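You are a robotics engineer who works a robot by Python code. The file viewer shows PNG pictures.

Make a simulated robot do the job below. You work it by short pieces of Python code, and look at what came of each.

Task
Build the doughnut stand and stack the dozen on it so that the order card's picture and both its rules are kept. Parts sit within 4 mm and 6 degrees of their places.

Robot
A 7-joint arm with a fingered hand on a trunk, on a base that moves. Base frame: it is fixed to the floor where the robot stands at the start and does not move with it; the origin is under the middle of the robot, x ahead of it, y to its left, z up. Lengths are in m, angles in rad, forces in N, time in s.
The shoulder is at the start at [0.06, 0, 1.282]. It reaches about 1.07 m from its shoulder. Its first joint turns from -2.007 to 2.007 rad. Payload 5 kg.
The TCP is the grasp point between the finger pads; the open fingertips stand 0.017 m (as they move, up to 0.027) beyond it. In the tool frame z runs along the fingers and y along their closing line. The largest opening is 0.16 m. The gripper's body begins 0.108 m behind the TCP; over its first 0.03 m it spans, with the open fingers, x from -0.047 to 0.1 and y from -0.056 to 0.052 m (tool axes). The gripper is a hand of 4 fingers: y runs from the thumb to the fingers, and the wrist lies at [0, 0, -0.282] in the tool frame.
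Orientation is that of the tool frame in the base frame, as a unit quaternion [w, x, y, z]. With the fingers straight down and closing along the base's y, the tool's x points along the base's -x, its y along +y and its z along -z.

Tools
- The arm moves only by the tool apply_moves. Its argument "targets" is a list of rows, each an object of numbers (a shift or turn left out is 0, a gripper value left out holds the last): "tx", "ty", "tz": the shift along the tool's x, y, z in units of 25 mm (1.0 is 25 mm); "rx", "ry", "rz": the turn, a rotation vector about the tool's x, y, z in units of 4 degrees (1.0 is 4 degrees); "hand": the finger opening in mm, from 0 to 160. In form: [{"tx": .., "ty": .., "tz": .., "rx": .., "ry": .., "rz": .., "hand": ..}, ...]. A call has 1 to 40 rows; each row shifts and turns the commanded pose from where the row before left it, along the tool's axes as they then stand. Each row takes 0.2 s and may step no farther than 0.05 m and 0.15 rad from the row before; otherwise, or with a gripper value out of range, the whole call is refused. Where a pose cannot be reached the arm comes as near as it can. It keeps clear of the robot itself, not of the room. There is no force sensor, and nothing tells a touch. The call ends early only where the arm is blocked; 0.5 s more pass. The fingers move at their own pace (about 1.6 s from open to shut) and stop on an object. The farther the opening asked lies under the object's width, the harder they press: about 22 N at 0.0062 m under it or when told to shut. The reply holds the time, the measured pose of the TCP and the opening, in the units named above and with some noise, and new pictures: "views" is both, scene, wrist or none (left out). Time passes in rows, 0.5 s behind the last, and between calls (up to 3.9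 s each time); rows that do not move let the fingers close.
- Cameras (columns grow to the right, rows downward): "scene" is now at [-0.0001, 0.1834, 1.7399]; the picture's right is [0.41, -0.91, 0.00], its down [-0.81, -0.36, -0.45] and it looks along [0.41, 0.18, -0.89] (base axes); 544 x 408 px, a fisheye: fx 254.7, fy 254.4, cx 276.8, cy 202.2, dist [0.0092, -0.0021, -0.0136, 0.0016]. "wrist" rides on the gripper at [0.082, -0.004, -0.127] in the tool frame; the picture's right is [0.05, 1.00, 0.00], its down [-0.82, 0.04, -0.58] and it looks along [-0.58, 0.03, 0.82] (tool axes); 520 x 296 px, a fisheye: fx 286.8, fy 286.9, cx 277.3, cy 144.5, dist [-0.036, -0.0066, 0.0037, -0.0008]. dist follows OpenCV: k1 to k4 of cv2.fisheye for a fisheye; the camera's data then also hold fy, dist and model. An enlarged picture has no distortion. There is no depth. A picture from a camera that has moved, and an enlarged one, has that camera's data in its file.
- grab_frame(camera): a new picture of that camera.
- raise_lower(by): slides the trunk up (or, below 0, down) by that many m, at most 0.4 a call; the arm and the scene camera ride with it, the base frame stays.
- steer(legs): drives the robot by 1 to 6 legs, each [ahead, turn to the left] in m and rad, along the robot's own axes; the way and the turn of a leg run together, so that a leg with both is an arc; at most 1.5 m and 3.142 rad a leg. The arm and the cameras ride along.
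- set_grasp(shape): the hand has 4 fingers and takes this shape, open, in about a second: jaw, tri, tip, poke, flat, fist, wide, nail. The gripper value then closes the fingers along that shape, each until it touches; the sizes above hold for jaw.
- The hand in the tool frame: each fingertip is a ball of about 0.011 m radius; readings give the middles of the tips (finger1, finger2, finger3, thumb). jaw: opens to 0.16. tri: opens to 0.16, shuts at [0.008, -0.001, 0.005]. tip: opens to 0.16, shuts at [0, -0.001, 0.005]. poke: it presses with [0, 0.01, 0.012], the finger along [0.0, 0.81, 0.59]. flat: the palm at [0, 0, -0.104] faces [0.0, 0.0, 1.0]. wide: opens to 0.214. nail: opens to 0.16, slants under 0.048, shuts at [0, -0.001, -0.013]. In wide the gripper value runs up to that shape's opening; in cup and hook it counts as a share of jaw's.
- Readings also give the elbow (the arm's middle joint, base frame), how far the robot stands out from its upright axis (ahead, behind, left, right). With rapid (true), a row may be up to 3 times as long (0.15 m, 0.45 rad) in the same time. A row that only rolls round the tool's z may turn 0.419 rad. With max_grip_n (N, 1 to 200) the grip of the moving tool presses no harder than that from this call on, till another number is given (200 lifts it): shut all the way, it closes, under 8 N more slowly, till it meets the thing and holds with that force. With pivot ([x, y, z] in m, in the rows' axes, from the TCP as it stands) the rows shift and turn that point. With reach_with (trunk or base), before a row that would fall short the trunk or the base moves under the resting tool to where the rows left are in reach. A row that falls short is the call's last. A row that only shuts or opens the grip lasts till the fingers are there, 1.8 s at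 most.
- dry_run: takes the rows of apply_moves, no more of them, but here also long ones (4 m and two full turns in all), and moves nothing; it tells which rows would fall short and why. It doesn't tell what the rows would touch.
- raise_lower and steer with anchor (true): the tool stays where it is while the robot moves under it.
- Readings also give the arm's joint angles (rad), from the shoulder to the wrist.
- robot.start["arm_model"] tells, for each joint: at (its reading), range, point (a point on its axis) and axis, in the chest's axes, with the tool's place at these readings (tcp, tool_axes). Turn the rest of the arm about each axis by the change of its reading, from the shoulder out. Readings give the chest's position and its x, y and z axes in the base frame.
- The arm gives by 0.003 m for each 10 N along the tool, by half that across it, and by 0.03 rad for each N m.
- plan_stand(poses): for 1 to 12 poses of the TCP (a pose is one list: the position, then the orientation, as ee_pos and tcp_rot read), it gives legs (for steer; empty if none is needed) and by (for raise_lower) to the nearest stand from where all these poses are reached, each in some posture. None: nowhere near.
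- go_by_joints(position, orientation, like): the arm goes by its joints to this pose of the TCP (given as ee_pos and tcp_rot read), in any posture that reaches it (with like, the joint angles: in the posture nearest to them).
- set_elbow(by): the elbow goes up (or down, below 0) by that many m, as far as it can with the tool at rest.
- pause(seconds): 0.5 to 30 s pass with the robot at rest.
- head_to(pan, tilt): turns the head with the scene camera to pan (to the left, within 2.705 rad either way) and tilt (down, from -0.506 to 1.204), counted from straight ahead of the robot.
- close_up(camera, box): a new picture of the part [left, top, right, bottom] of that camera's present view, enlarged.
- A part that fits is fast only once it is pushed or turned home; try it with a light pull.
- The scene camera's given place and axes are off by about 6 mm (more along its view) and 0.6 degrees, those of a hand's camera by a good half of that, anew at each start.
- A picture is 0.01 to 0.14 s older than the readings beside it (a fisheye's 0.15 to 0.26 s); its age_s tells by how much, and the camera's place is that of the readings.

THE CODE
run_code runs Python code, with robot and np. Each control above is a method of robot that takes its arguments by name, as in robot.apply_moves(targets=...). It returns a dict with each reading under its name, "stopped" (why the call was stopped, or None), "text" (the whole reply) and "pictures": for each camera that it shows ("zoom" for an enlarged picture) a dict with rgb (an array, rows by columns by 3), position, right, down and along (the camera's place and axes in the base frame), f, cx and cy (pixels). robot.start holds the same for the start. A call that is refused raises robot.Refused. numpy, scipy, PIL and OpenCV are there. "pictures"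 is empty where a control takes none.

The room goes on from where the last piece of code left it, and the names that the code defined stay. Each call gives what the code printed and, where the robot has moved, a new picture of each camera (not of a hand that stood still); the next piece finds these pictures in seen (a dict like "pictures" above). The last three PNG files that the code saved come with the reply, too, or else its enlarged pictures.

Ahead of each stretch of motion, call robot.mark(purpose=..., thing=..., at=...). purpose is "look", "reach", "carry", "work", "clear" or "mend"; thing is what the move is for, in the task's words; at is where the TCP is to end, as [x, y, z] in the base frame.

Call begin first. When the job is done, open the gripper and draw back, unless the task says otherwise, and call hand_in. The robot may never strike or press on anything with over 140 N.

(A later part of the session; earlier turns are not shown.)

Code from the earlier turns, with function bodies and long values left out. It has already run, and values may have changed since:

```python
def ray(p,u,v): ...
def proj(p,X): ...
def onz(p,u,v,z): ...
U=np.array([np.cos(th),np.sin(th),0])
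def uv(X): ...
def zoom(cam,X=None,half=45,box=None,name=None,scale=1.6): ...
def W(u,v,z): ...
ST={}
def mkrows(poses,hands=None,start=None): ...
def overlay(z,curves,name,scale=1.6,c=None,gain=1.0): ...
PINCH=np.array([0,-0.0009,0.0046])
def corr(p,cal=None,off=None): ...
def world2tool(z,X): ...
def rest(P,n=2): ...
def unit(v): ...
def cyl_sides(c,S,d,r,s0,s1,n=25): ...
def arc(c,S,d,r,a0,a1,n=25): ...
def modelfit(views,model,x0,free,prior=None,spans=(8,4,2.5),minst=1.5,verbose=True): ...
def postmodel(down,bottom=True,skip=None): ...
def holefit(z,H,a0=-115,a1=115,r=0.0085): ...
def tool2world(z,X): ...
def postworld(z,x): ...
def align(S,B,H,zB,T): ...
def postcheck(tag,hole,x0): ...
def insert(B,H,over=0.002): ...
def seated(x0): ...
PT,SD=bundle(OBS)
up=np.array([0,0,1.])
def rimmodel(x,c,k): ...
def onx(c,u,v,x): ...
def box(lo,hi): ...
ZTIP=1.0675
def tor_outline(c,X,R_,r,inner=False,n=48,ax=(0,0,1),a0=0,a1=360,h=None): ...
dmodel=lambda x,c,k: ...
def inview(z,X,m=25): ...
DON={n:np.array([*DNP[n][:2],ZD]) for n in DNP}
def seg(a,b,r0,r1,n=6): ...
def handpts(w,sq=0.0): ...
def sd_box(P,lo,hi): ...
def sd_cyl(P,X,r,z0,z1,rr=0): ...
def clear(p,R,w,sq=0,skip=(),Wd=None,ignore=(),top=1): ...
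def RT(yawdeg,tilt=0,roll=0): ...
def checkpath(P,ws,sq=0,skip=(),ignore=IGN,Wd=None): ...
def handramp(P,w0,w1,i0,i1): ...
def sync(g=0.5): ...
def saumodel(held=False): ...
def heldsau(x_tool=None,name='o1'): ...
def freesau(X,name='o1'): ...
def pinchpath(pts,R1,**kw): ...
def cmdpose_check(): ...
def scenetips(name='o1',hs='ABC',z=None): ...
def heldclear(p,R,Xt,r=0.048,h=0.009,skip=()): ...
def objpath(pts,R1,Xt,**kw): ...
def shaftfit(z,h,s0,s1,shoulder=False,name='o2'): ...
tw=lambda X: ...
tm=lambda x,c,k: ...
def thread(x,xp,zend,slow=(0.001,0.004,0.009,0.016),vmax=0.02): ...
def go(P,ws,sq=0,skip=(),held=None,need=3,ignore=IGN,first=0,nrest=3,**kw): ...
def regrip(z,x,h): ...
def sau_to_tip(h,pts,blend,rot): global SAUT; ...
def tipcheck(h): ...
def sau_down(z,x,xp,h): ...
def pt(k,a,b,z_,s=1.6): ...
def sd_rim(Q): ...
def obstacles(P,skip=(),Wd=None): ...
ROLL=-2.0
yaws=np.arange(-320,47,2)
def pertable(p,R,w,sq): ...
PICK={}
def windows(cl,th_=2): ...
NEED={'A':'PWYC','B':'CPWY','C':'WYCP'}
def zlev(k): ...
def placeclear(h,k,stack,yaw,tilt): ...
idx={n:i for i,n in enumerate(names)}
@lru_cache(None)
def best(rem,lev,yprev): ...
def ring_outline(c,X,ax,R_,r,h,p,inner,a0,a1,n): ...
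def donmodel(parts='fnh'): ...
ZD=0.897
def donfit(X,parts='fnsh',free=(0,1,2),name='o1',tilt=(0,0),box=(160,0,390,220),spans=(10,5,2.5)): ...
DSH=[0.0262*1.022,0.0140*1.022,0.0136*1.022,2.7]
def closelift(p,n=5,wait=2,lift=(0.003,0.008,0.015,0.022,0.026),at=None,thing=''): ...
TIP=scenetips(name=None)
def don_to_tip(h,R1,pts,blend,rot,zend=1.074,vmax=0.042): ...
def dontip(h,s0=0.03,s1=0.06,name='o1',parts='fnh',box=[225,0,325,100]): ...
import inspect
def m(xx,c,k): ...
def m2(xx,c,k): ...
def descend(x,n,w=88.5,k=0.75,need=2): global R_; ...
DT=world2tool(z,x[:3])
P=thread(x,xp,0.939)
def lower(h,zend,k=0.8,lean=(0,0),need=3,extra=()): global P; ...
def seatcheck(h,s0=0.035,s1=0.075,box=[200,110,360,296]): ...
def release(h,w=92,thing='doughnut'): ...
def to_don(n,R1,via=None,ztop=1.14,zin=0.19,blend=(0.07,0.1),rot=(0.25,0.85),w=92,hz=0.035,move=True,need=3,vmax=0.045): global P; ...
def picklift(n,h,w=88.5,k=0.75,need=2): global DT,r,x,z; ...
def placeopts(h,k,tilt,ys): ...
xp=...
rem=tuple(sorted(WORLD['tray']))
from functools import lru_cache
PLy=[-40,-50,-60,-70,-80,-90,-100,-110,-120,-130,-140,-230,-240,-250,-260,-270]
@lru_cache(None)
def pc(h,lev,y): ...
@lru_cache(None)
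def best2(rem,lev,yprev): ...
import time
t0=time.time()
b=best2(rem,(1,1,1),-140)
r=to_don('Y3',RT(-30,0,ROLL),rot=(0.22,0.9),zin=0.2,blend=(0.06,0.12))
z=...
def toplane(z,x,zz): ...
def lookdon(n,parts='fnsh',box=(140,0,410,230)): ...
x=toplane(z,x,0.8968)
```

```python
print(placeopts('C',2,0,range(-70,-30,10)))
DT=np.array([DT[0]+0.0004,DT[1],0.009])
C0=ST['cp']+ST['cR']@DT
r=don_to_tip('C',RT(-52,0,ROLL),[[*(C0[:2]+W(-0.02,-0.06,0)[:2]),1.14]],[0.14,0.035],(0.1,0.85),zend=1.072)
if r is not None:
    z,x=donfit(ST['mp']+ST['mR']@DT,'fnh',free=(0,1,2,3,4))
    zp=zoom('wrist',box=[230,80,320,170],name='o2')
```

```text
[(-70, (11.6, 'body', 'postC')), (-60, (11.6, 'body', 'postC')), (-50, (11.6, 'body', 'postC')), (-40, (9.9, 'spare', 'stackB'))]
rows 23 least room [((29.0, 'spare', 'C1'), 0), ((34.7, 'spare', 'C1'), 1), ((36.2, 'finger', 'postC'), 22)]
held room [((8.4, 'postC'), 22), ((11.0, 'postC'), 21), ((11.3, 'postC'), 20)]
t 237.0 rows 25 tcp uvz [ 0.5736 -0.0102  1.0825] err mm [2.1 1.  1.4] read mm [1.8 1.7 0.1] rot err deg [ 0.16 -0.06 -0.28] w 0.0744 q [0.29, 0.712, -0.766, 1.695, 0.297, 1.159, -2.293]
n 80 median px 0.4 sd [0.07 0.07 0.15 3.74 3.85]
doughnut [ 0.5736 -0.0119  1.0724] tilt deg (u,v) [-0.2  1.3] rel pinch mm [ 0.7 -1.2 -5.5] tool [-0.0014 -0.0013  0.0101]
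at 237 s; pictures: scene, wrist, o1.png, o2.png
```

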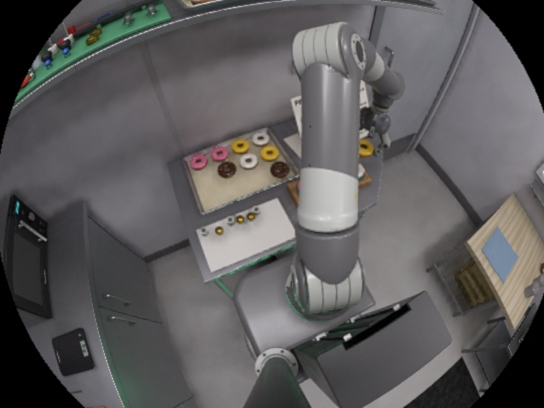

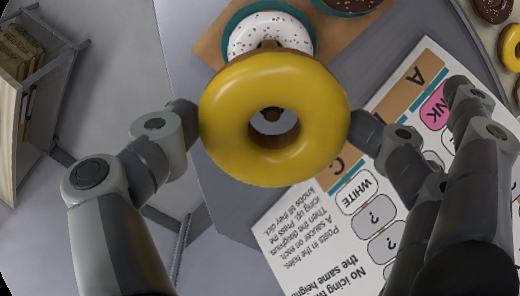

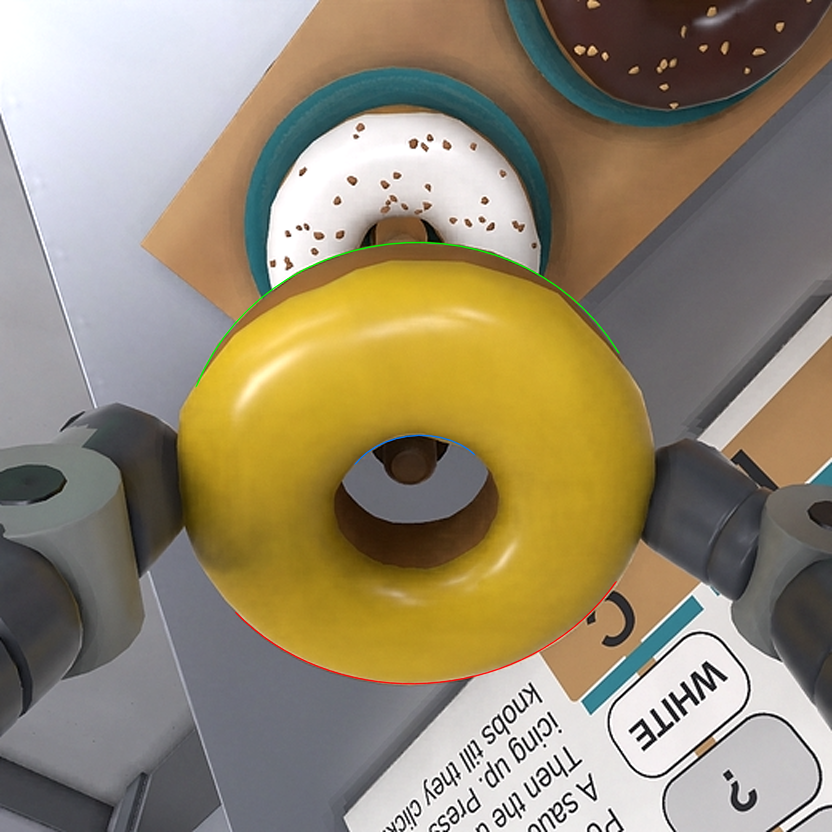

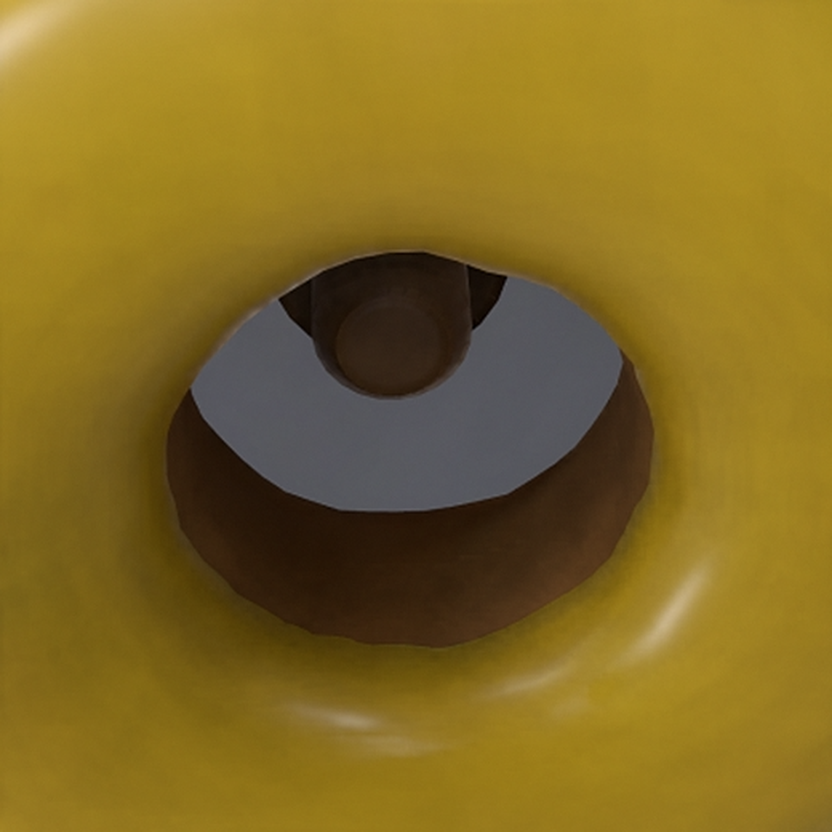

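```python
def tenonfit(h,box=[230,80,320,170],name='o2',X0=None):
    zp=zoom('wrist',box=box); c=corr(zp)
    def m(xx,c,k): return [arc(c,xx[:3]-[0,0,0.0017],up,0.005,92,268,40)]
    best_=None
    X0=np.array([*TIP[h][:2],ZTIP]) if X0 is None else X0
    xp=modelfit([(zp,c)],m,X0,[0,1],spans=(45,16,5,2.5))
    overlay(zp,m(xp,c,0),name,scale=1.2,gain=2.0); return xp
xp=tenonfit('C'); print(uv(xp),uv(TIP['C']),'tenon-doughnut',(1000*uv(xp-x[:3])).round(1))
# the lower doughnut in the same picture
def stackfit(h,k,z,name='o3',parts=(-100,100)):
    c=corr(z)
    def m(xx,c,k_): return [ring_outline(c,xx[:3],[0,0,1],*DSH,False,parts[0],parts[1],50)]
    xx=modelfit([(z,c)],m,[*PT[h][:2],0.9378+0.0285*(k-1)],[0,1],spans=(8,4,2.5)); overlay(z,m(xx,c,0),name,scale=1.2); return xx
xl=stackfit('C',1,z); print(uv(xl),uv(PT['C']))
```

```text
n 40 median px 0.27 sd [0.02 0.02]
Traceback (most recent call last):
  File "code120", line 8, in <module>
    xp=tenonfit('C'); print(uv(xp),uv(TIP['C']),'tenon-doughnut',(1000*uv(xp-x[:3])).round(1))
                                   ~~^^^^^^^^^^
  File "code6", line 5, in uv
    def uv(X): return np.array([X@U,X@V,X[2]])
                                ~^~
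ValueError: matmul: Input operand 1 has a mismatch in its core dimension 0, with gufunc signature (n?,k),(k,m?)->(n?,m?) (size 3 is different from 4)
at 237 s; pictures: o2.png
```

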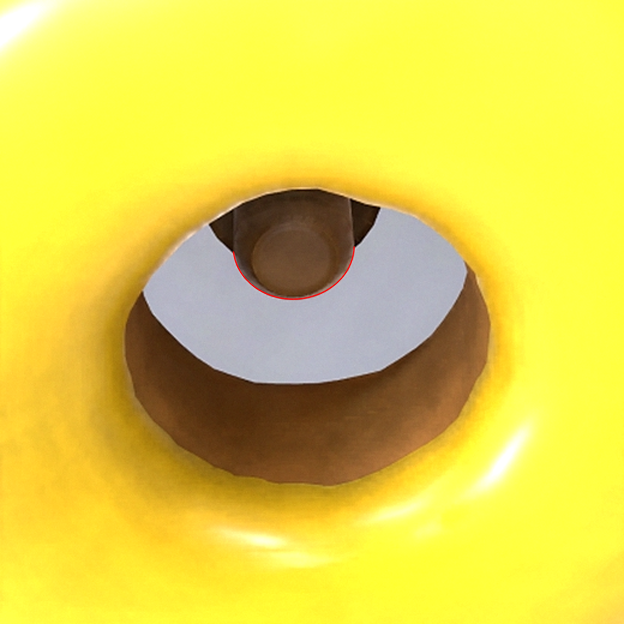

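```python
print(uv(xp),{h:uv(TIP[h][:3]) for h in TIP},'tenon-doughnut',(1000*uv(xp-x[:3])).round(1))
def stackfit(h,k,z,name='o3',parts=(-100,100)):
    c=corr(z)
    def m(xx,c,k_): return [ring_outline(c,xx[:3],[0,0,1],*DSH,False,parts[0],parts[1],50)]
    xx=modelfit([(z,c)],m,[*PT[h][:2],0.9378+0.0285*(k-1)],[0,1],spans=(8,4,2.5)); overlay(z,m(xx,c,0),name,scale=1.2); return xx
xl=stackfit('C',1,z); print(uv(xl),uv(PT['C']))
```

```text
[ 0.5722 -0.0118  1.0675] {'A': array([0.5789, 0.2072, 0.4978]), 'B': array([0.5753, 0.0991, 0.5258]), 'C': array([ 0.5715, -0.0113,  0.5547])} tenon-doughnut [-1.4  0.1 -4.9]
n 50 median px 0.48 sd [0.08 0.08]
[ 0.5739 -0.013   0.9378] [ 0.5713 -0.0119  0.9155]
at 237 s; pictures: o3.png
```

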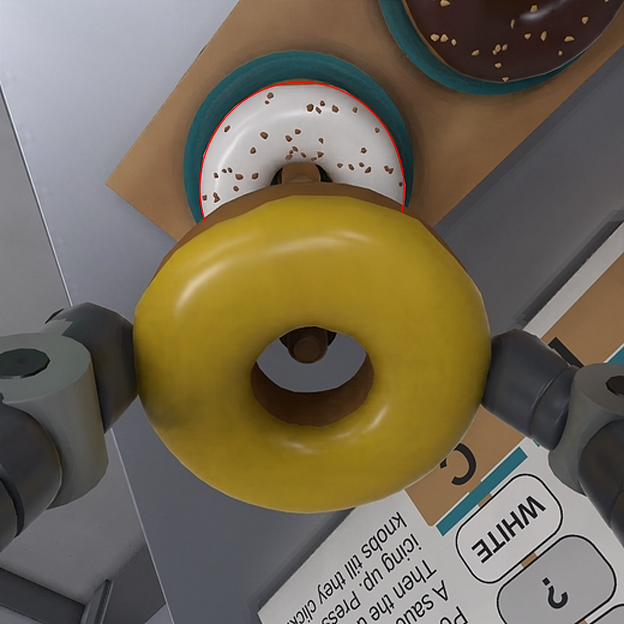

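```python
r=lower('C',0.9675,k=0.9)
if r is not None:
    z,x=donfit(ST['mp']+ST['mR']@DT,'fn',free=(0,1,2,3,4))
    zs=zoom('wrist',box=[190,60,370,296],name='o2')
```

```text
rows 11 least room [((12.6, 'body', 'postC'), 10), ((16.3, 'body', 'postC'), 9), ((24.6, 'body', 'postC'), 8)]
t 239.6 rows 12 tcp uvz [ 0.5711 -0.0108  0.9771] err mm [1.  0.3 1. ] read mm [ 2.3 -0.1  0.5] rot err deg [ 0.21  0.12 -0.22] w 0.0744 q [0.356, 0.873, -0.67, 1.716, 0.492, 0.967, -2.334]
n 57 median px 0.34 sd [0.   0.11 0.15 8.21 5.  ]
doughnut [ 0.5713 -0.0128  0.9662] tilt deg (u,v) [-2.  2.] rel pinch mm [ 0.7 -1.5 -6.3] tool [-0.0017 -0.0015  0.0109]
at 240 s; pictures: scene, wrist, o1.png, o2.png
```

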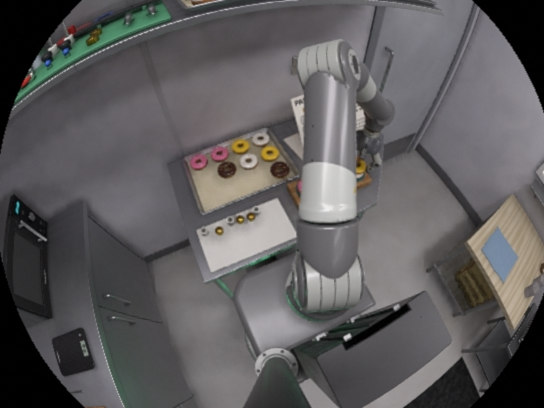

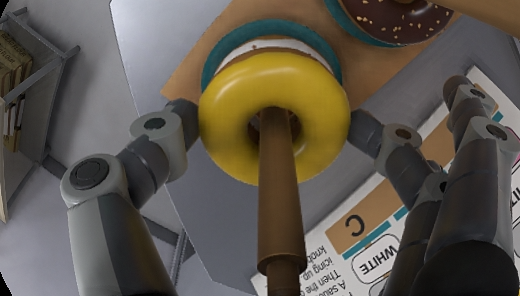

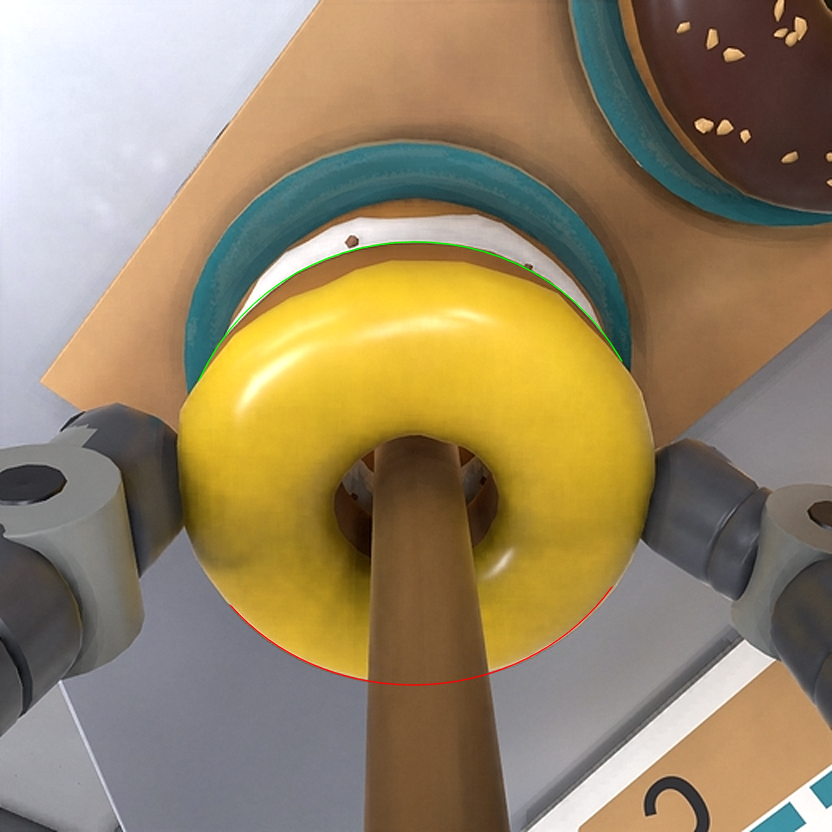

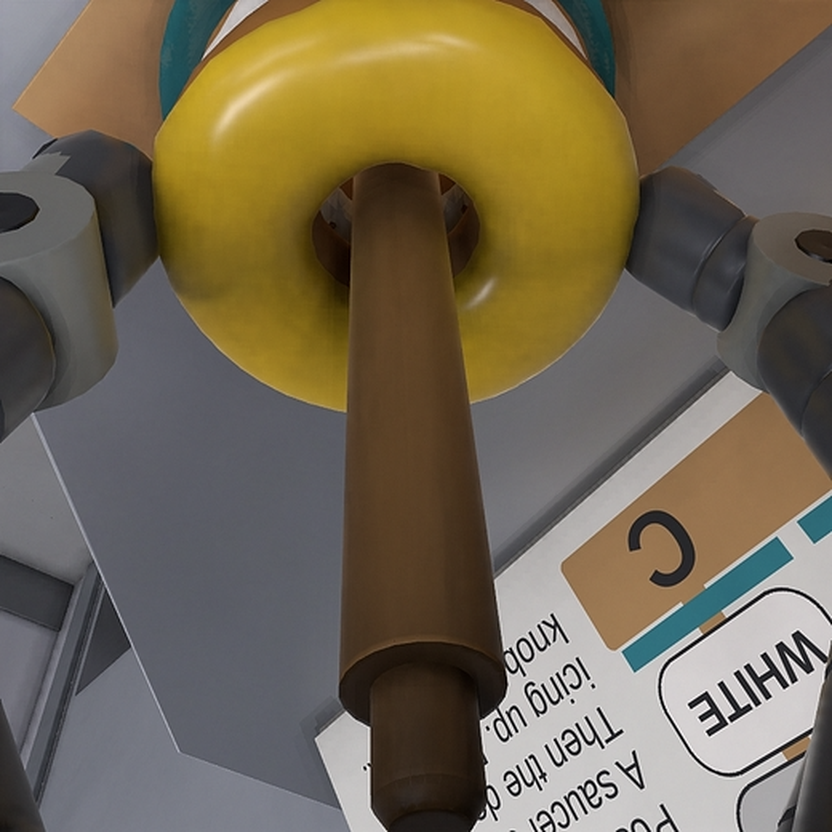

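```python
def shaftabove(x,s0=0.025,s1=0.06,box=[190,60,370,296],name='o2'):
    def m(xx,c,k): return cyl_sides(c,xx[:3],up,0.008,s0,s1,40)
    zs=zoom('wrist',box=box); cs=corr(zs)
    xs=modelfit([(zs,cs)],m,[*x[:3]],[0,1],spans=(14,6,2.5)); print('shaft',uv(xs[:3]),'shaft-doughnut',(1000*uv(xs[:3]-x[:3])).round(1))
    if name: overlay(zs,m(xs,cs,0),name,scale=1.2,gain=1.5)
    return xs
z,x=donfit(ST['mp']+ST['mR']@DT,'fn',free=(0,1,2),name=None); xs=shaftabove(x); d0=world2tool(z,x[:3])
if np.linalg.norm((xs-x[:3])[:2])<0.0026:
    release('C',thing='yellow doughnut')
    z,x=donfit(x[:3],'fn',free=(0,1,2)); print('moved in the hand',(1000*(world2tool(z,x[:3])-d0)).round(1)); xs=shaftabove(x)
```

```text
n 56 median px 0.38 sd [0.06 0.07 0.12]
doughnut [ 0.571  -0.0123  0.9678] tilt deg (u,v) [0. 0.] rel pinch mm [ 0.4 -1.  -4.7] tool [-0.0011 -0.0013  0.0093]
n 80 median px 0.08 sd [0.11 0.06]
shaft [ 0.5718 -0.0129  0.9678] shaft-doughnut [ 0.9 -0.6  0. ]
t 241.1 w 0.0923 tips [[-0.0002, 0.0559, 0.0069], [-0.0006, -0.0583, 0.0044]] read mm [2.3 0.1 0.5]
n 56 median px 0.3 sd [0.05 0.06 0.09]
doughnut [ 0.5711 -0.012   0.9665] tilt deg (u,v) [0. 0.] rel pinch mm [ 0.5 -1.  -6.1] tool [-0.0011 -0.0013  0.0107]
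moved in the hand [-0.   0.   1.4]
n 80 median px 0.1 sd [0.12 0.07]
shaft [ 0.5717 -0.0125  0.9665] shaft-doughnut [ 0.6 -0.5  0. ]
at 241 s; pictures: scene, wrist, o1.png, o2.png
```

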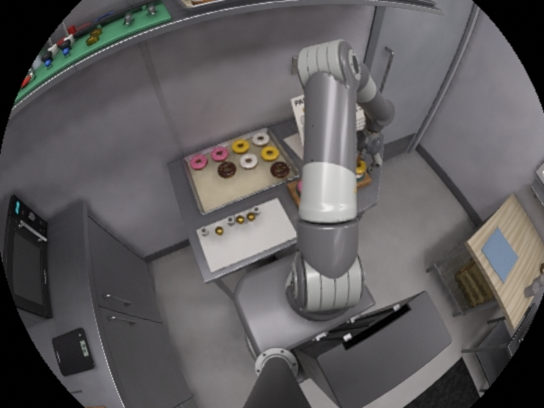

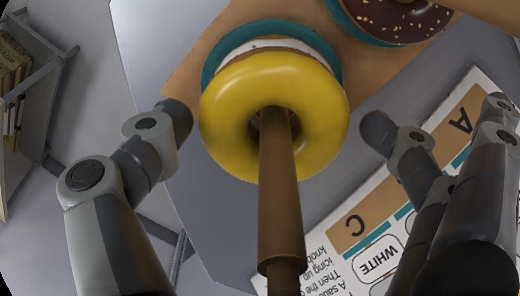

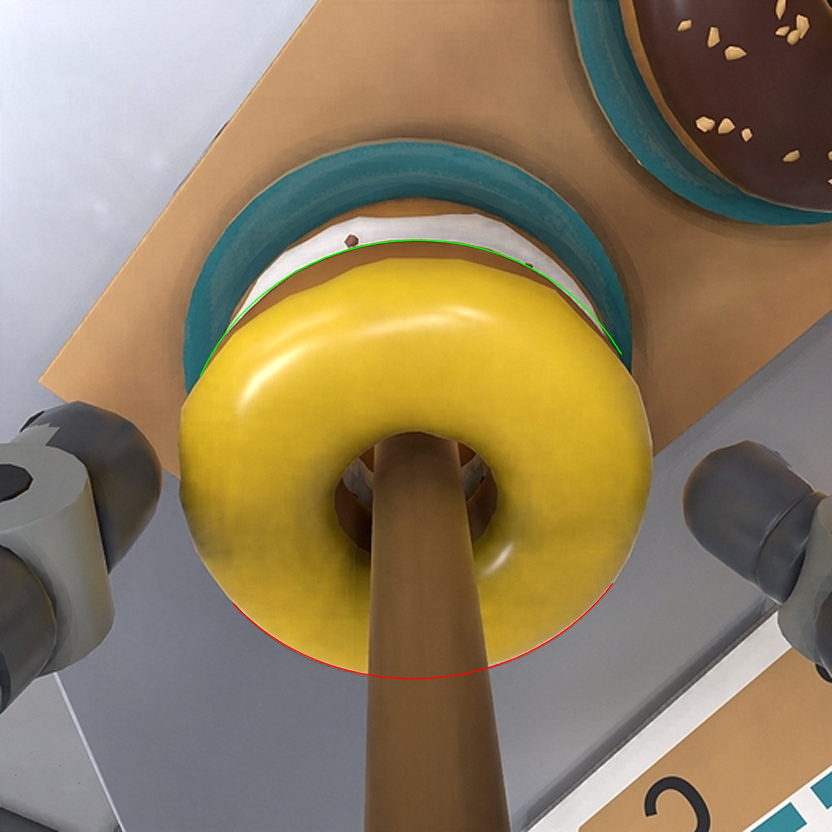

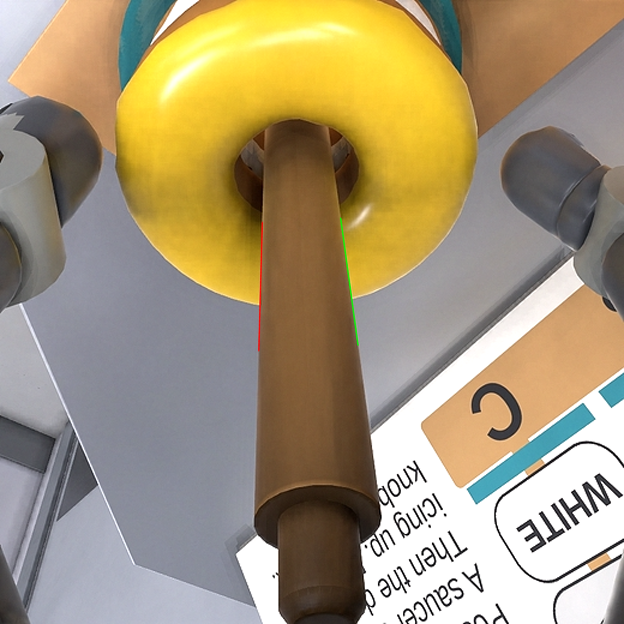

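```python
to_don('P1',RT(42,0,ROLL),via=[W(0.60,0.24,1.135)],ztop=1.135,zin=0.12,blend=(0.05,0.12,0.07),rot=(0.2,0.88),w=88.5,move=False)
P2_=P+[(P[-1][0]-[0,0,0.035],P[-1][1])]
print(robot.dry_run(targets=mkrows(P2_))['text'])
```

```text
28 [((2.2, 'finger', 'stackC'), 0), ((5.0, 'finger', 'stackC'), 1), ((14.7, 'thumb', 'stackC'), 2), ((17.9, 'thumb', 'P1'), 27), ((20.4, 'thumb', 'P1'), 26), ((23.1, 'body', 'wall'), 25)]
every row is in reach
fingertips at the last pose, as now bent (base frame): [[0.603, 0.843, 0.955], [0.674, 0.836, 0.936], [0.634, 0.895, 0.955], [0.772, 0.777, 0.934]]
every row is in reach
fingertips at the last pose, as now bent (base frame): [[0.603, 0.843, 0.92], [0.674, 0.836, 0.901], [0.634, 0.895, 0.92], [0.772, 0.777, 0.899]]
at 241 s; pictures: scene, wrist
```

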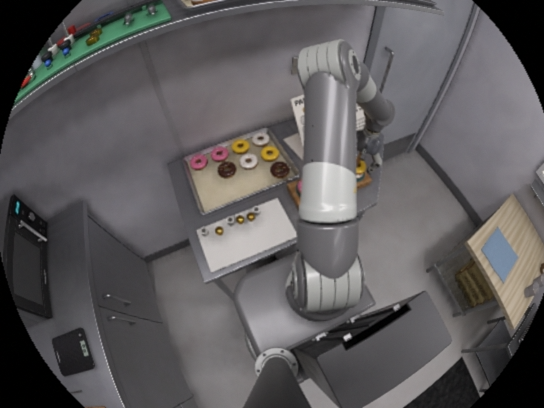

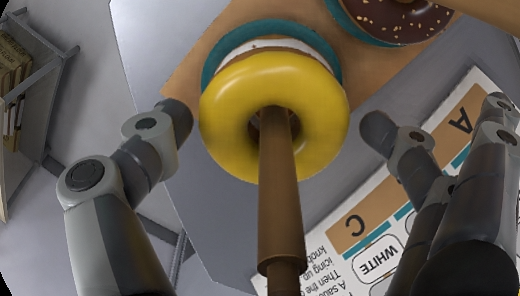

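```python
zs=zoom('scene',box=[0,0,330,200],name='o1')
sc=robot.grab_frame(camera='scene')['pictures']['scene']
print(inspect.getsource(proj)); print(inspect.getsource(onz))
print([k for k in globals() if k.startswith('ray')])
```

```text
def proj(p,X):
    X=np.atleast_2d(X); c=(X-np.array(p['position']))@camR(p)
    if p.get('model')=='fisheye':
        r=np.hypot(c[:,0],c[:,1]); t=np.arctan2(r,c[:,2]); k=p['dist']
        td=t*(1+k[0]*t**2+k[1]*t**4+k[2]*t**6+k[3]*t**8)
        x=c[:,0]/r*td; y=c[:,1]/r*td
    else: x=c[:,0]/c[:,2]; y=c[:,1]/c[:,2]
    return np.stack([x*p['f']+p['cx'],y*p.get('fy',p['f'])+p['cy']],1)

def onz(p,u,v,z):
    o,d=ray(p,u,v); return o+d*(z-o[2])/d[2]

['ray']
at 241 s; pictures: o1.png
```

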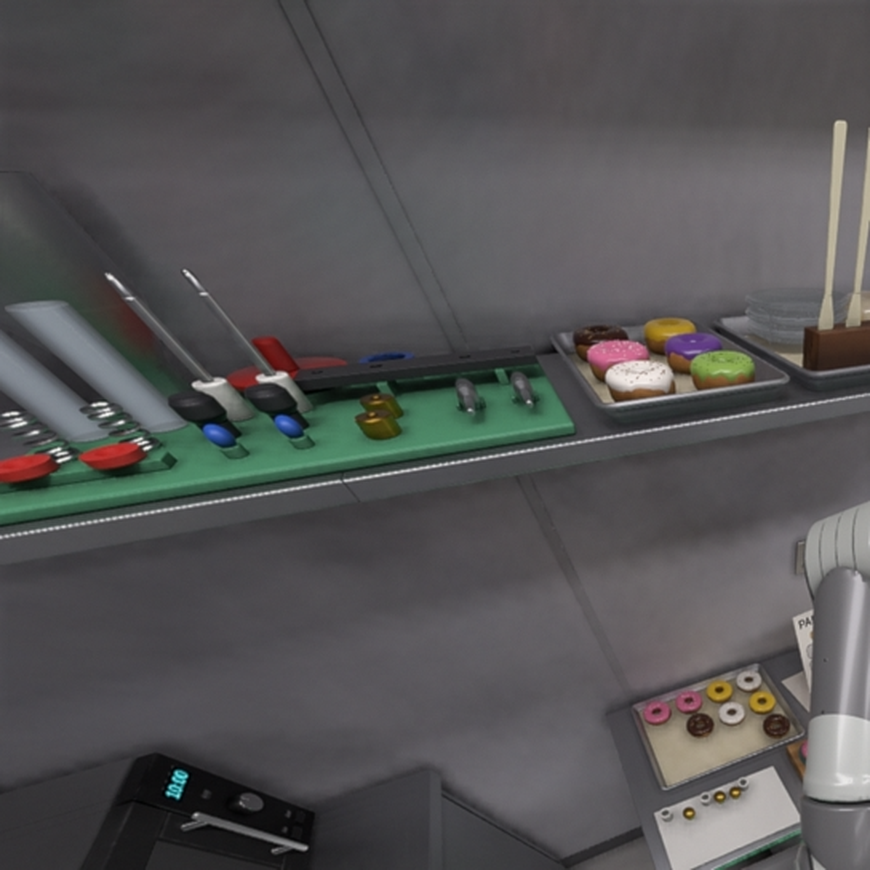

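```python
c=corr(zs)
for uw in (1.02,1.05):
    o,d=ray(c,545,355); Xb=o+d*(uw-o@U)/(d@U); Xf=onz(c,545,447,Xb[2]); o,d=ray(c,545,468); Xu=o+d*((Xf@U)-o@U)/(d@U)
    print(uv(Xb),uv(Xf),uv(Xu), uv(onz(c,860,397,Xb[2])), uv(onz(c,5,537,Xb[2])))
print(uv(np.array(c['position'])))
print(r['elbow'])
```

```text
[ 1.02   -0.2155  1.1016] [0.5218 0.1156 1.1016] [0.5218 0.0679 0.9358] [ 0.1715 -1.2702  1.1016] [0.9094 1.7101 1.1016]
[ 1.05   -0.2417  1.0797] [0.5349 0.1007 1.0797] [0.5349 0.0513 0.9082] [ 0.1726 -1.3324  1.0797] [0.9356 1.7496 1.0797]
[0.14   0.5543 1.7439]
[0.3802, 0.4085, 1.5068]
at 241 s; pictures: none, as the robot has not moved
```

```python
print({k:v for k,v in zs.items() if k!='rgb'}, zs['rgb'].shape)
print(proj(zs,DON['P1']),proj(c,DON['P1']))
```

```text
{'position': array([-0.0218,  0.5662,  1.7447]), 'right': array([-0.1439, -0.9896, -0.0001]), 'down': array([-0.8488,  0.1234, -0.5141]), 'along': array([ 0.5088, -0.0739, -0.8577]), 'f': 225.1, 'cx': 482.4, 'cy': 482.4, 'age_s': 0.239, 'cam': 'scene', 'box': [0, 0, 330, 200]} (544, 544, 3)
[[411.3496 447.7002]] [[411.0962 445.7567]]
at 241 s; pictures: none, as the robot has not moved
```

```python
s_=1/1.6
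for uw in (1.02,1.05):
    o,d=ray(c,545*s_,355*s_); Xb=o+d*(uw-o@U)/(d@U); Xf=onz(c,545*s_,447*s_,Xb[2]); o,d=ray(c,545*s_,468*s_); Xu=o+d*((Xf@U)-o@U)/(d@U)
    print(uv(Xb),uv(Xf),uv(Xu), uv(onz(c,860*s_,397*s_,Xb[2])), uv(onz(c,5*s_,537*s_,Xb[2])))
# simple arm model for the elbow and forearm along the planned rows
```

```text
[1.02   0.5106 1.5984] [0.6606 0.5591 1.5984] [0.6606 0.5673 1.5825] [0.6581 0.1857 1.5984] [0.6549 0.953  1.5984]
[1.05   0.5091 1.5934] [0.6784 0.5593 1.5934] [0.6784 0.5678 1.577 ] [0.6757 0.1732 1.5934] [0.6724 0.9666 1.5934]
at 241 s; pictures: none, as the robot has not moved
```

```python
def shelfroom(P):
    S=W(0.197,0.42,1.283); out=[]
    for p,R in P:
        w=p+R@[0,0,-0.282]; d=w-S; L=np.linalg.norm(d); e=d/L
        a=(0.389**2-0.395**2+L*L)/(2*L); h=np.sqrt(max(0,0.389**2-a*a)); n=unit(up-e*(up@e)); E=S+a*e+h*n
        Q=np.array([uv(E+(w-E)*t) for t in np.linspace(0,1,15)])
        out.append((sd_box(Q,[0.65,-2,1.575],[1.1,2,1.61])-0.08).min())
    return round(min(out),3)
print(shelfroom(P2_))
if shelfroom(P2_)>0.03:
    robot.mark(purpose='reach',thing='pink doughnut',at=[float(a) for a in P2_[-1][0]])
    r=go(P,[92]*10+[88.5]*(len(P)-10),nrest=2)
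    if r is not None: z,x=lookdon('P1'); print(r['elbow'])
```

```text
0.028
at 241 s; pictures: none, as the robot has not moved
```

```python
to_don('P1',RT(42,0,ROLL),via=[W(0.585,0.27,1.125),W(0.72,0.40,1.02)],ztop=1.125,zin=0.085,blend=(0.045,0.08,0.1,0.05),rot=(0.2,0.88),w=88.5,move=False)
print(shelfroom(P))
if shelfroom(P)>0.045:
    robot.mark(purpose='reach',thing='pink doughnut',at=[float(a) for a in P2_[-1][0]])
    r=go(P,[92]*10+[88.5]*(len(P)-10),nrest=2)
    if r is not None: z,x=lookdon('P1'); print(r['elbow'])
```

```text
28 [((2.2, 'finger', 'stackC'), 0), ((5.0, 'finger', 'stackC'), 1), ((14.6, 'thumb', 'stackC'), 2), ((17.9, 'thumb', 'P1'), 27), ((20.4, 'thumb', 'P1'), 26), ((23.6, 'body', 'wall'), 25)]
every row is in reach
fingertips at the last pose, as now bent (base frame): [[0.603, 0.843, 0.955], [0.674, 0.836, 0.936], [0.634, 0.894, 0.955], [0.772, 0.777, 0.934]]
0.049
rows 28 least room [((3.9, 'finger', 'stackC'), 0), ((6.6, 'finger', 'stackC'), 1), ((15.8, 'thumb', 'stackC'), 2)]
t 247.3 rows 30 tcp uvz [0.9255 0.5603 0.9392] err mm [-1.6  1.8 -0.2] read mm [-1.3  1.2 -0.7] rot err deg [-0.15  0.19 -0.11] w 0.0885 q [-0.311, 1.271, -0.283, 0.789, -0.047, 1.342, -2.63]
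n 104 median px 0.75 sd [0.1  0.09 0.2 ]
doughnut [0.9274 0.5596 0.8961] tilt deg (u,v) [0. 0.] rel pinch mm [  1.5  -0.1 -38.4] tool [-0.0011 -0.0034  0.0429]
from map [-0.4  1.5 -0.7] rel pinch [  1.2  -0.3 -37.7]
[0.3905, 0.6627, 1.3593]
at 247 s; pictures: scene, wrist, o1.png
```

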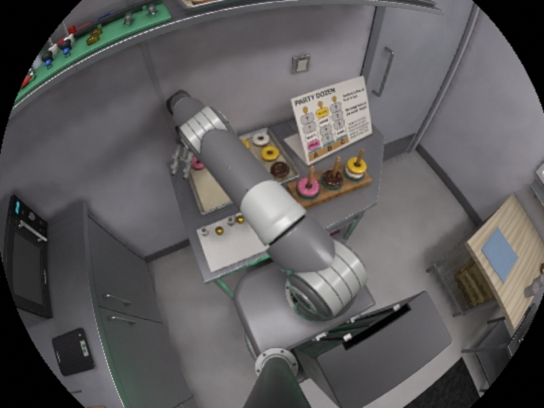

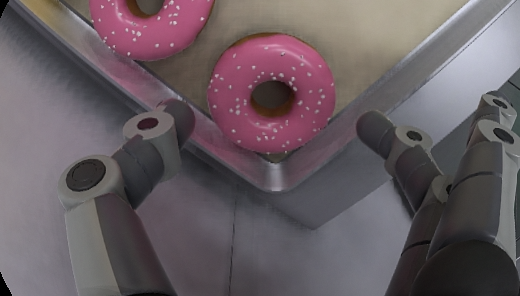

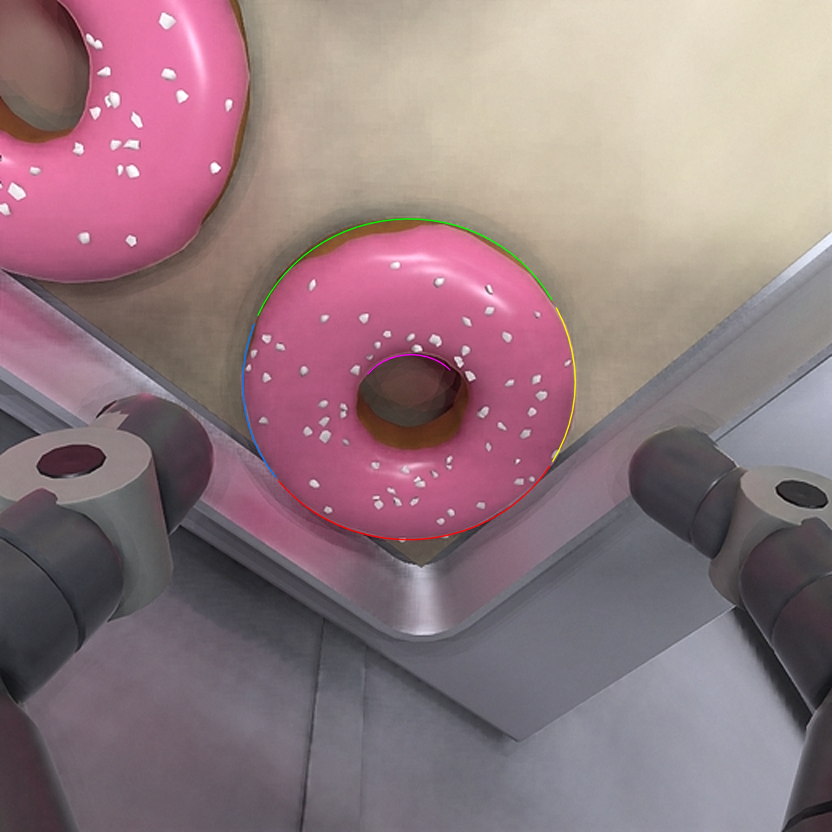

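```python
picklift('P1','B',w=88.5,k=0.95,need=1.5)
```

```text
rows 5 least room [((2.1, 'finger', 'P1'), 4), ((2.2, 'finger', 'P1'), 3), ((4.1, 'finger', 'P1'), 2)]
t 248.7 rows 5 tcp uvz [0.9286 0.5601 0.9045] err mm [0.3 1.9 0.1] read mm [-0.4  2.3  1. ] rot err deg [-0.08  0.32 -0.06] w 0.0885 q [-0.3, 1.339, -0.271, 0.74, -0.042, 1.316, -2.615]
t 250.0 w 0.0743 tips [[0.0003, 0.0466, 0.0065], [0.0003, -0.0494, 0.004]] read mm [-0.7  2.4  1.2]
t 251.4 rows 5 tcp uvz [0.9298 0.5574 0.9323] err mm [ 1.5 -0.7  1.9] read mm [0.4 0.7 0.7] rot err deg [-0.02  0.18 -0.09] w 0.0742 q [-0.3, 1.292, -0.271, 0.764, -0.059, 1.342, -2.625]
[[ 0.0294  0.1002  0.0022]
 [ 0.0003  0.0466  0.0065]
 [-0.0299  0.1008  0.0003]
 [ 0.0003 -0.0494  0.004 ]]
n 80 median px 0.48 sd [0.07 0.11 0.21 4.78 4.49]
doughnut [0.9299 0.558  0.9225] tilt deg (u,v) [-1.9 -0.2] rel pinch mm [-0.4  1.2 -5.2] tool [-0.0005  0.      0.0098]
at 251 s; pictures: scene, wrist, o1.png
```

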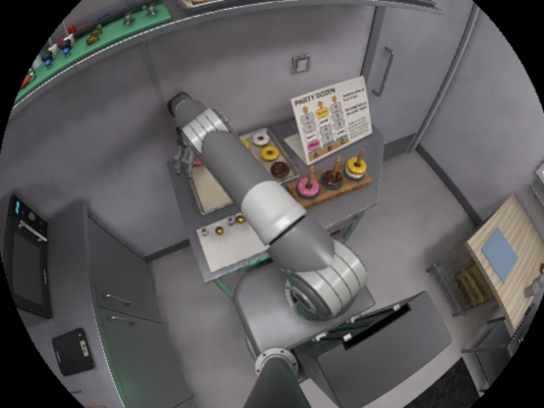

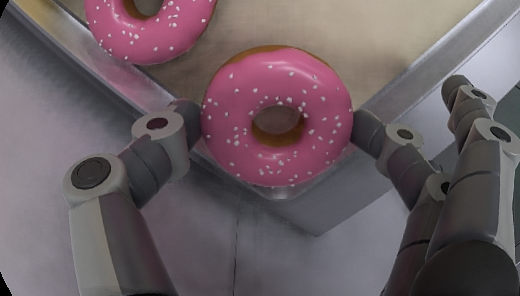

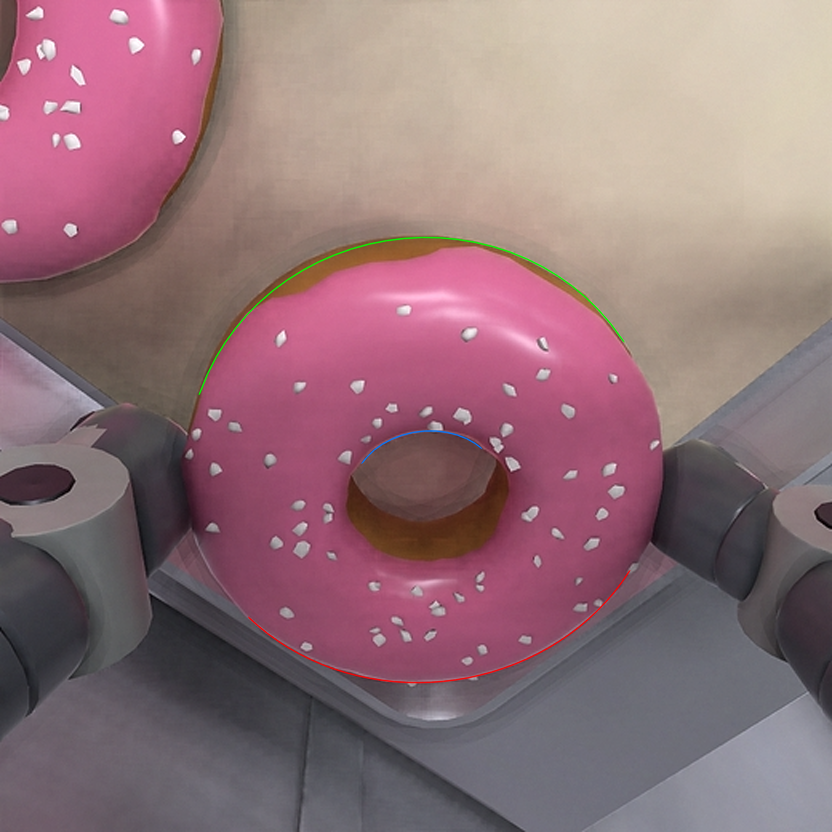

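```python
def carry(h,yaw,pts,blend,rot=(0.1,0.85),aim=(-0.0015,-0.0008),zend=1.072,ztop=1.125):
    global r,z,x,xp,P
    R1=RT(yaw,0,ROLL); top=np.array([TIP[h][0],TIP[h][1],0])+W(aim[0],aim[1],0)
    P=objpath(pts+[top+[0,0,ztop],top+[0,0,zend+0.012]],R1,DT,vmax=0.043,wmax=0.145,blend=blend,rot=rot)
    P+=[(P[-1][0]-[0,0,a],R1) for a in (0.007,0.012)]
    sr=shelfroom(P); print('shelf',sr)
    if sr<0.035: r=None; return
    r=go(P,81,sq=1.15,held=(DT+R1.T@[0,0,0.014],0.041,0.028),need=4,nrest=2)
    if r is None: return
    z,x=donfit(ST['mp']+ST['mR']@DT,'fnh',free=(0,1,2,3,4)); tl=x[3:5].copy()
    x=toplane(z,x,x[2]+0.0007)
    xp=tenonfit(h); print('tenon',uv(xp),'tenon-doughnut',(1000*uv(xp-x[:3])).round(1))
DT=np.array([DT[0]+0.0004,DT[1],0.009])
print(placeopts('B',2,0,range(-70,-30,5)))
carry('B',-55,[W(0.91,0.54,0.985),W(0.72,0.40,1.02),W(0.585,0.28,1.13)],[0.04,0.1,0.08,0.03])
```

```text
[(-70, (11.6, 'body', 'postB')), (-65, (11.6, 'body', 'postB')), (-60, (11.6, 'body', 'postB')), (-55, (11.6, 'body', 'postB')), (-50, (11.6, 'body', 'postB')), (-45, (11.6, 'body', 'postB')), (-40, (9.8, 'spare', 'stackA')), (-35, (8.3, 'spare', 'stackA'))]
shelf 0.047
rows 25 least room [((22.9, 'body', 'wall'), 0), ((25.7, 'body', 'wall'), 1), ((30.5, 'body', 'wall'), 2)]
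held room [((8.3, 'postB'), 24), ((10.9, 'postB'), 23), ((11.2, 'postB'), 22)]
t 256.9 rows 27 tcp uvz [0.5747 0.0992 1.0822] err mm [1.2 1.1 1.2] read mm [2.2 0.8 0.8] rot err deg [ 0.05  0.23 -0.4 ] w 0.0743 q [0.03, 0.562, -0.826, 1.96, 0.318, 1.012, -2.087]
n 80 median px 0.58 sd [0.13 0.07 0.26 5.58 7.42]
doughnut [0.5748 0.0986 1.0723] tilt deg (u,v) [-1.9  1.1] rel pinch mm [ 0.7 -0.3 -5.3] tool [-0.0006 -0.0007  0.0099]
n 40 median px 0.89 sd [0.03 0.03]
tenon [0.5745 0.099  1.0675] tenon-doughnut [-0.   0.1 -5.5]
at 257 s; pictures: scene, wrist, o1.png, o2.png
```

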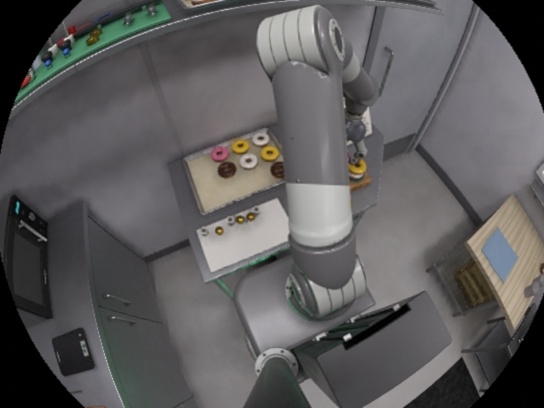

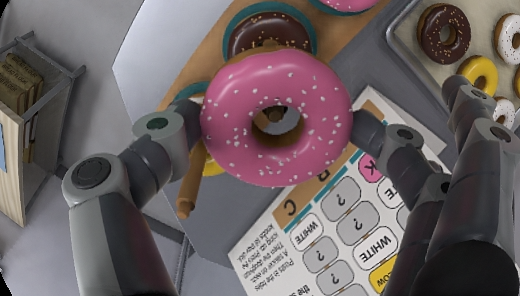

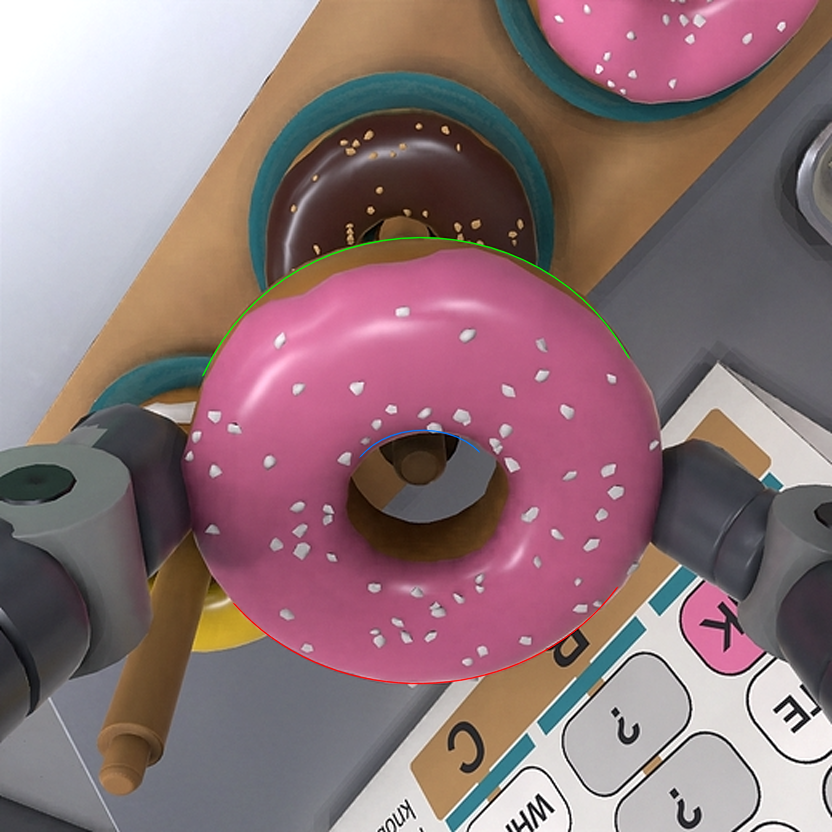

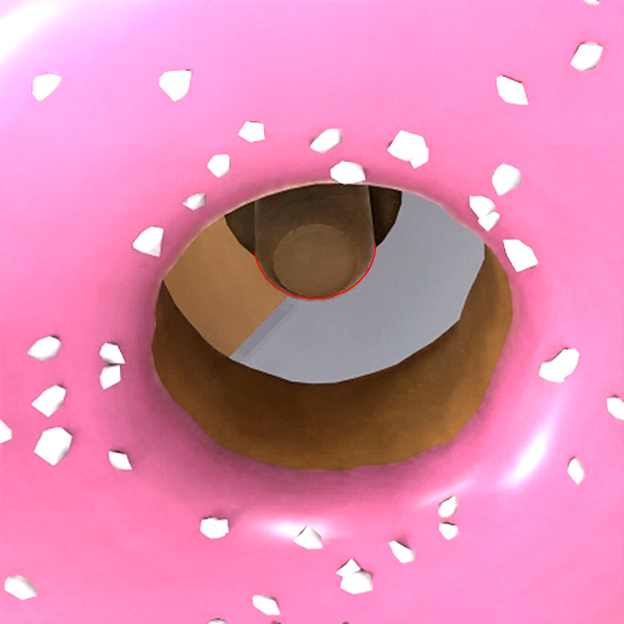

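```python
def seat(h,zend,k=0.9,lean=(0,0),thing='doughnut',s0=0.022,s1=0.05):
    global r,z,x,xs
    r=lower(h,zend,k=k,lean=lean)
    if r is None: return
    z,x=donfit(ST['mp']+ST['mR']@DT,'fn',free=(0,1,2),name='o1'); xs=shaftabove(x,s0,s1); d0=world2tool(z,x[:3])
    if np.linalg.norm((xs-x[:3])[:2])<0.0022:
        release(h,thing=thing)
        z,x=donfit(x[:3],'fn',free=(0,1,2)); print('moved in the hand',(1000*(world2tool(z,x[:3])-d0)).round(1)); xs=shaftabove(x,s0,s1)
    else: print('NOT RELEASED')
seat('B',0.9672,lean=(-0.0003,-0.0003),thing='pink doughnut')
```

```text
rows 11 least room [((11.8, 'body', 'postB'), 10), ((15.5, 'body', 'postB'), 9), ((23.9, 'body', 'postB'), 8)]
t 259.5 rows 12 tcp uvz [0.5743 0.0987 0.9769] err mm [1.1 0.7 1.7] read mm [1.7 0.8 2.6] rot err deg [ 0.09  0.17 -0.39] w 0.0743 q [0.157, 0.74, -0.661, 1.981, 0.567, 0.801, -2.175]
n 56 median px 0.53 sd [0.08 0.07 0.12]
doughnut [0.5742 0.0984 0.9681] tilt deg (u,v) [0. 0.] rel pinch mm [ 0.5  0.2 -4.1] tool [-0.0002 -0.0005  0.0087]
n 80 median px 0.35 sd [0.16 0.09]
shaft [0.5748 0.0982 0.9681] shaft-doughnut [ 0.6 -0.2  0. ]
t 260.9 w 0.0918 tips [[0.0, 0.0553, 0.0062], [0.0006, -0.0574, 0.0033]] read mm [1.8 0.7 3. ]
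n 56 median px 0.56 sd [0.08 0.07 0.11]
doughnut [0.5747 0.0982 0.9665] tilt deg (u,v) [0. 0.] rel pinch mm [ 1.   0.1 -6.1] tool [-0.0004 -0.0002  0.0107]
moved in the hand [-0.3  0.3  1.9]
n 80 median px 0.48 sd [0.21 0.11]
shaft [0.5758 0.0974 0.9665] shaft-doughnut [ 1.1 -0.9  0. ]
at 261 s; pictures: scene, wrist, o1.png, o2.png
```

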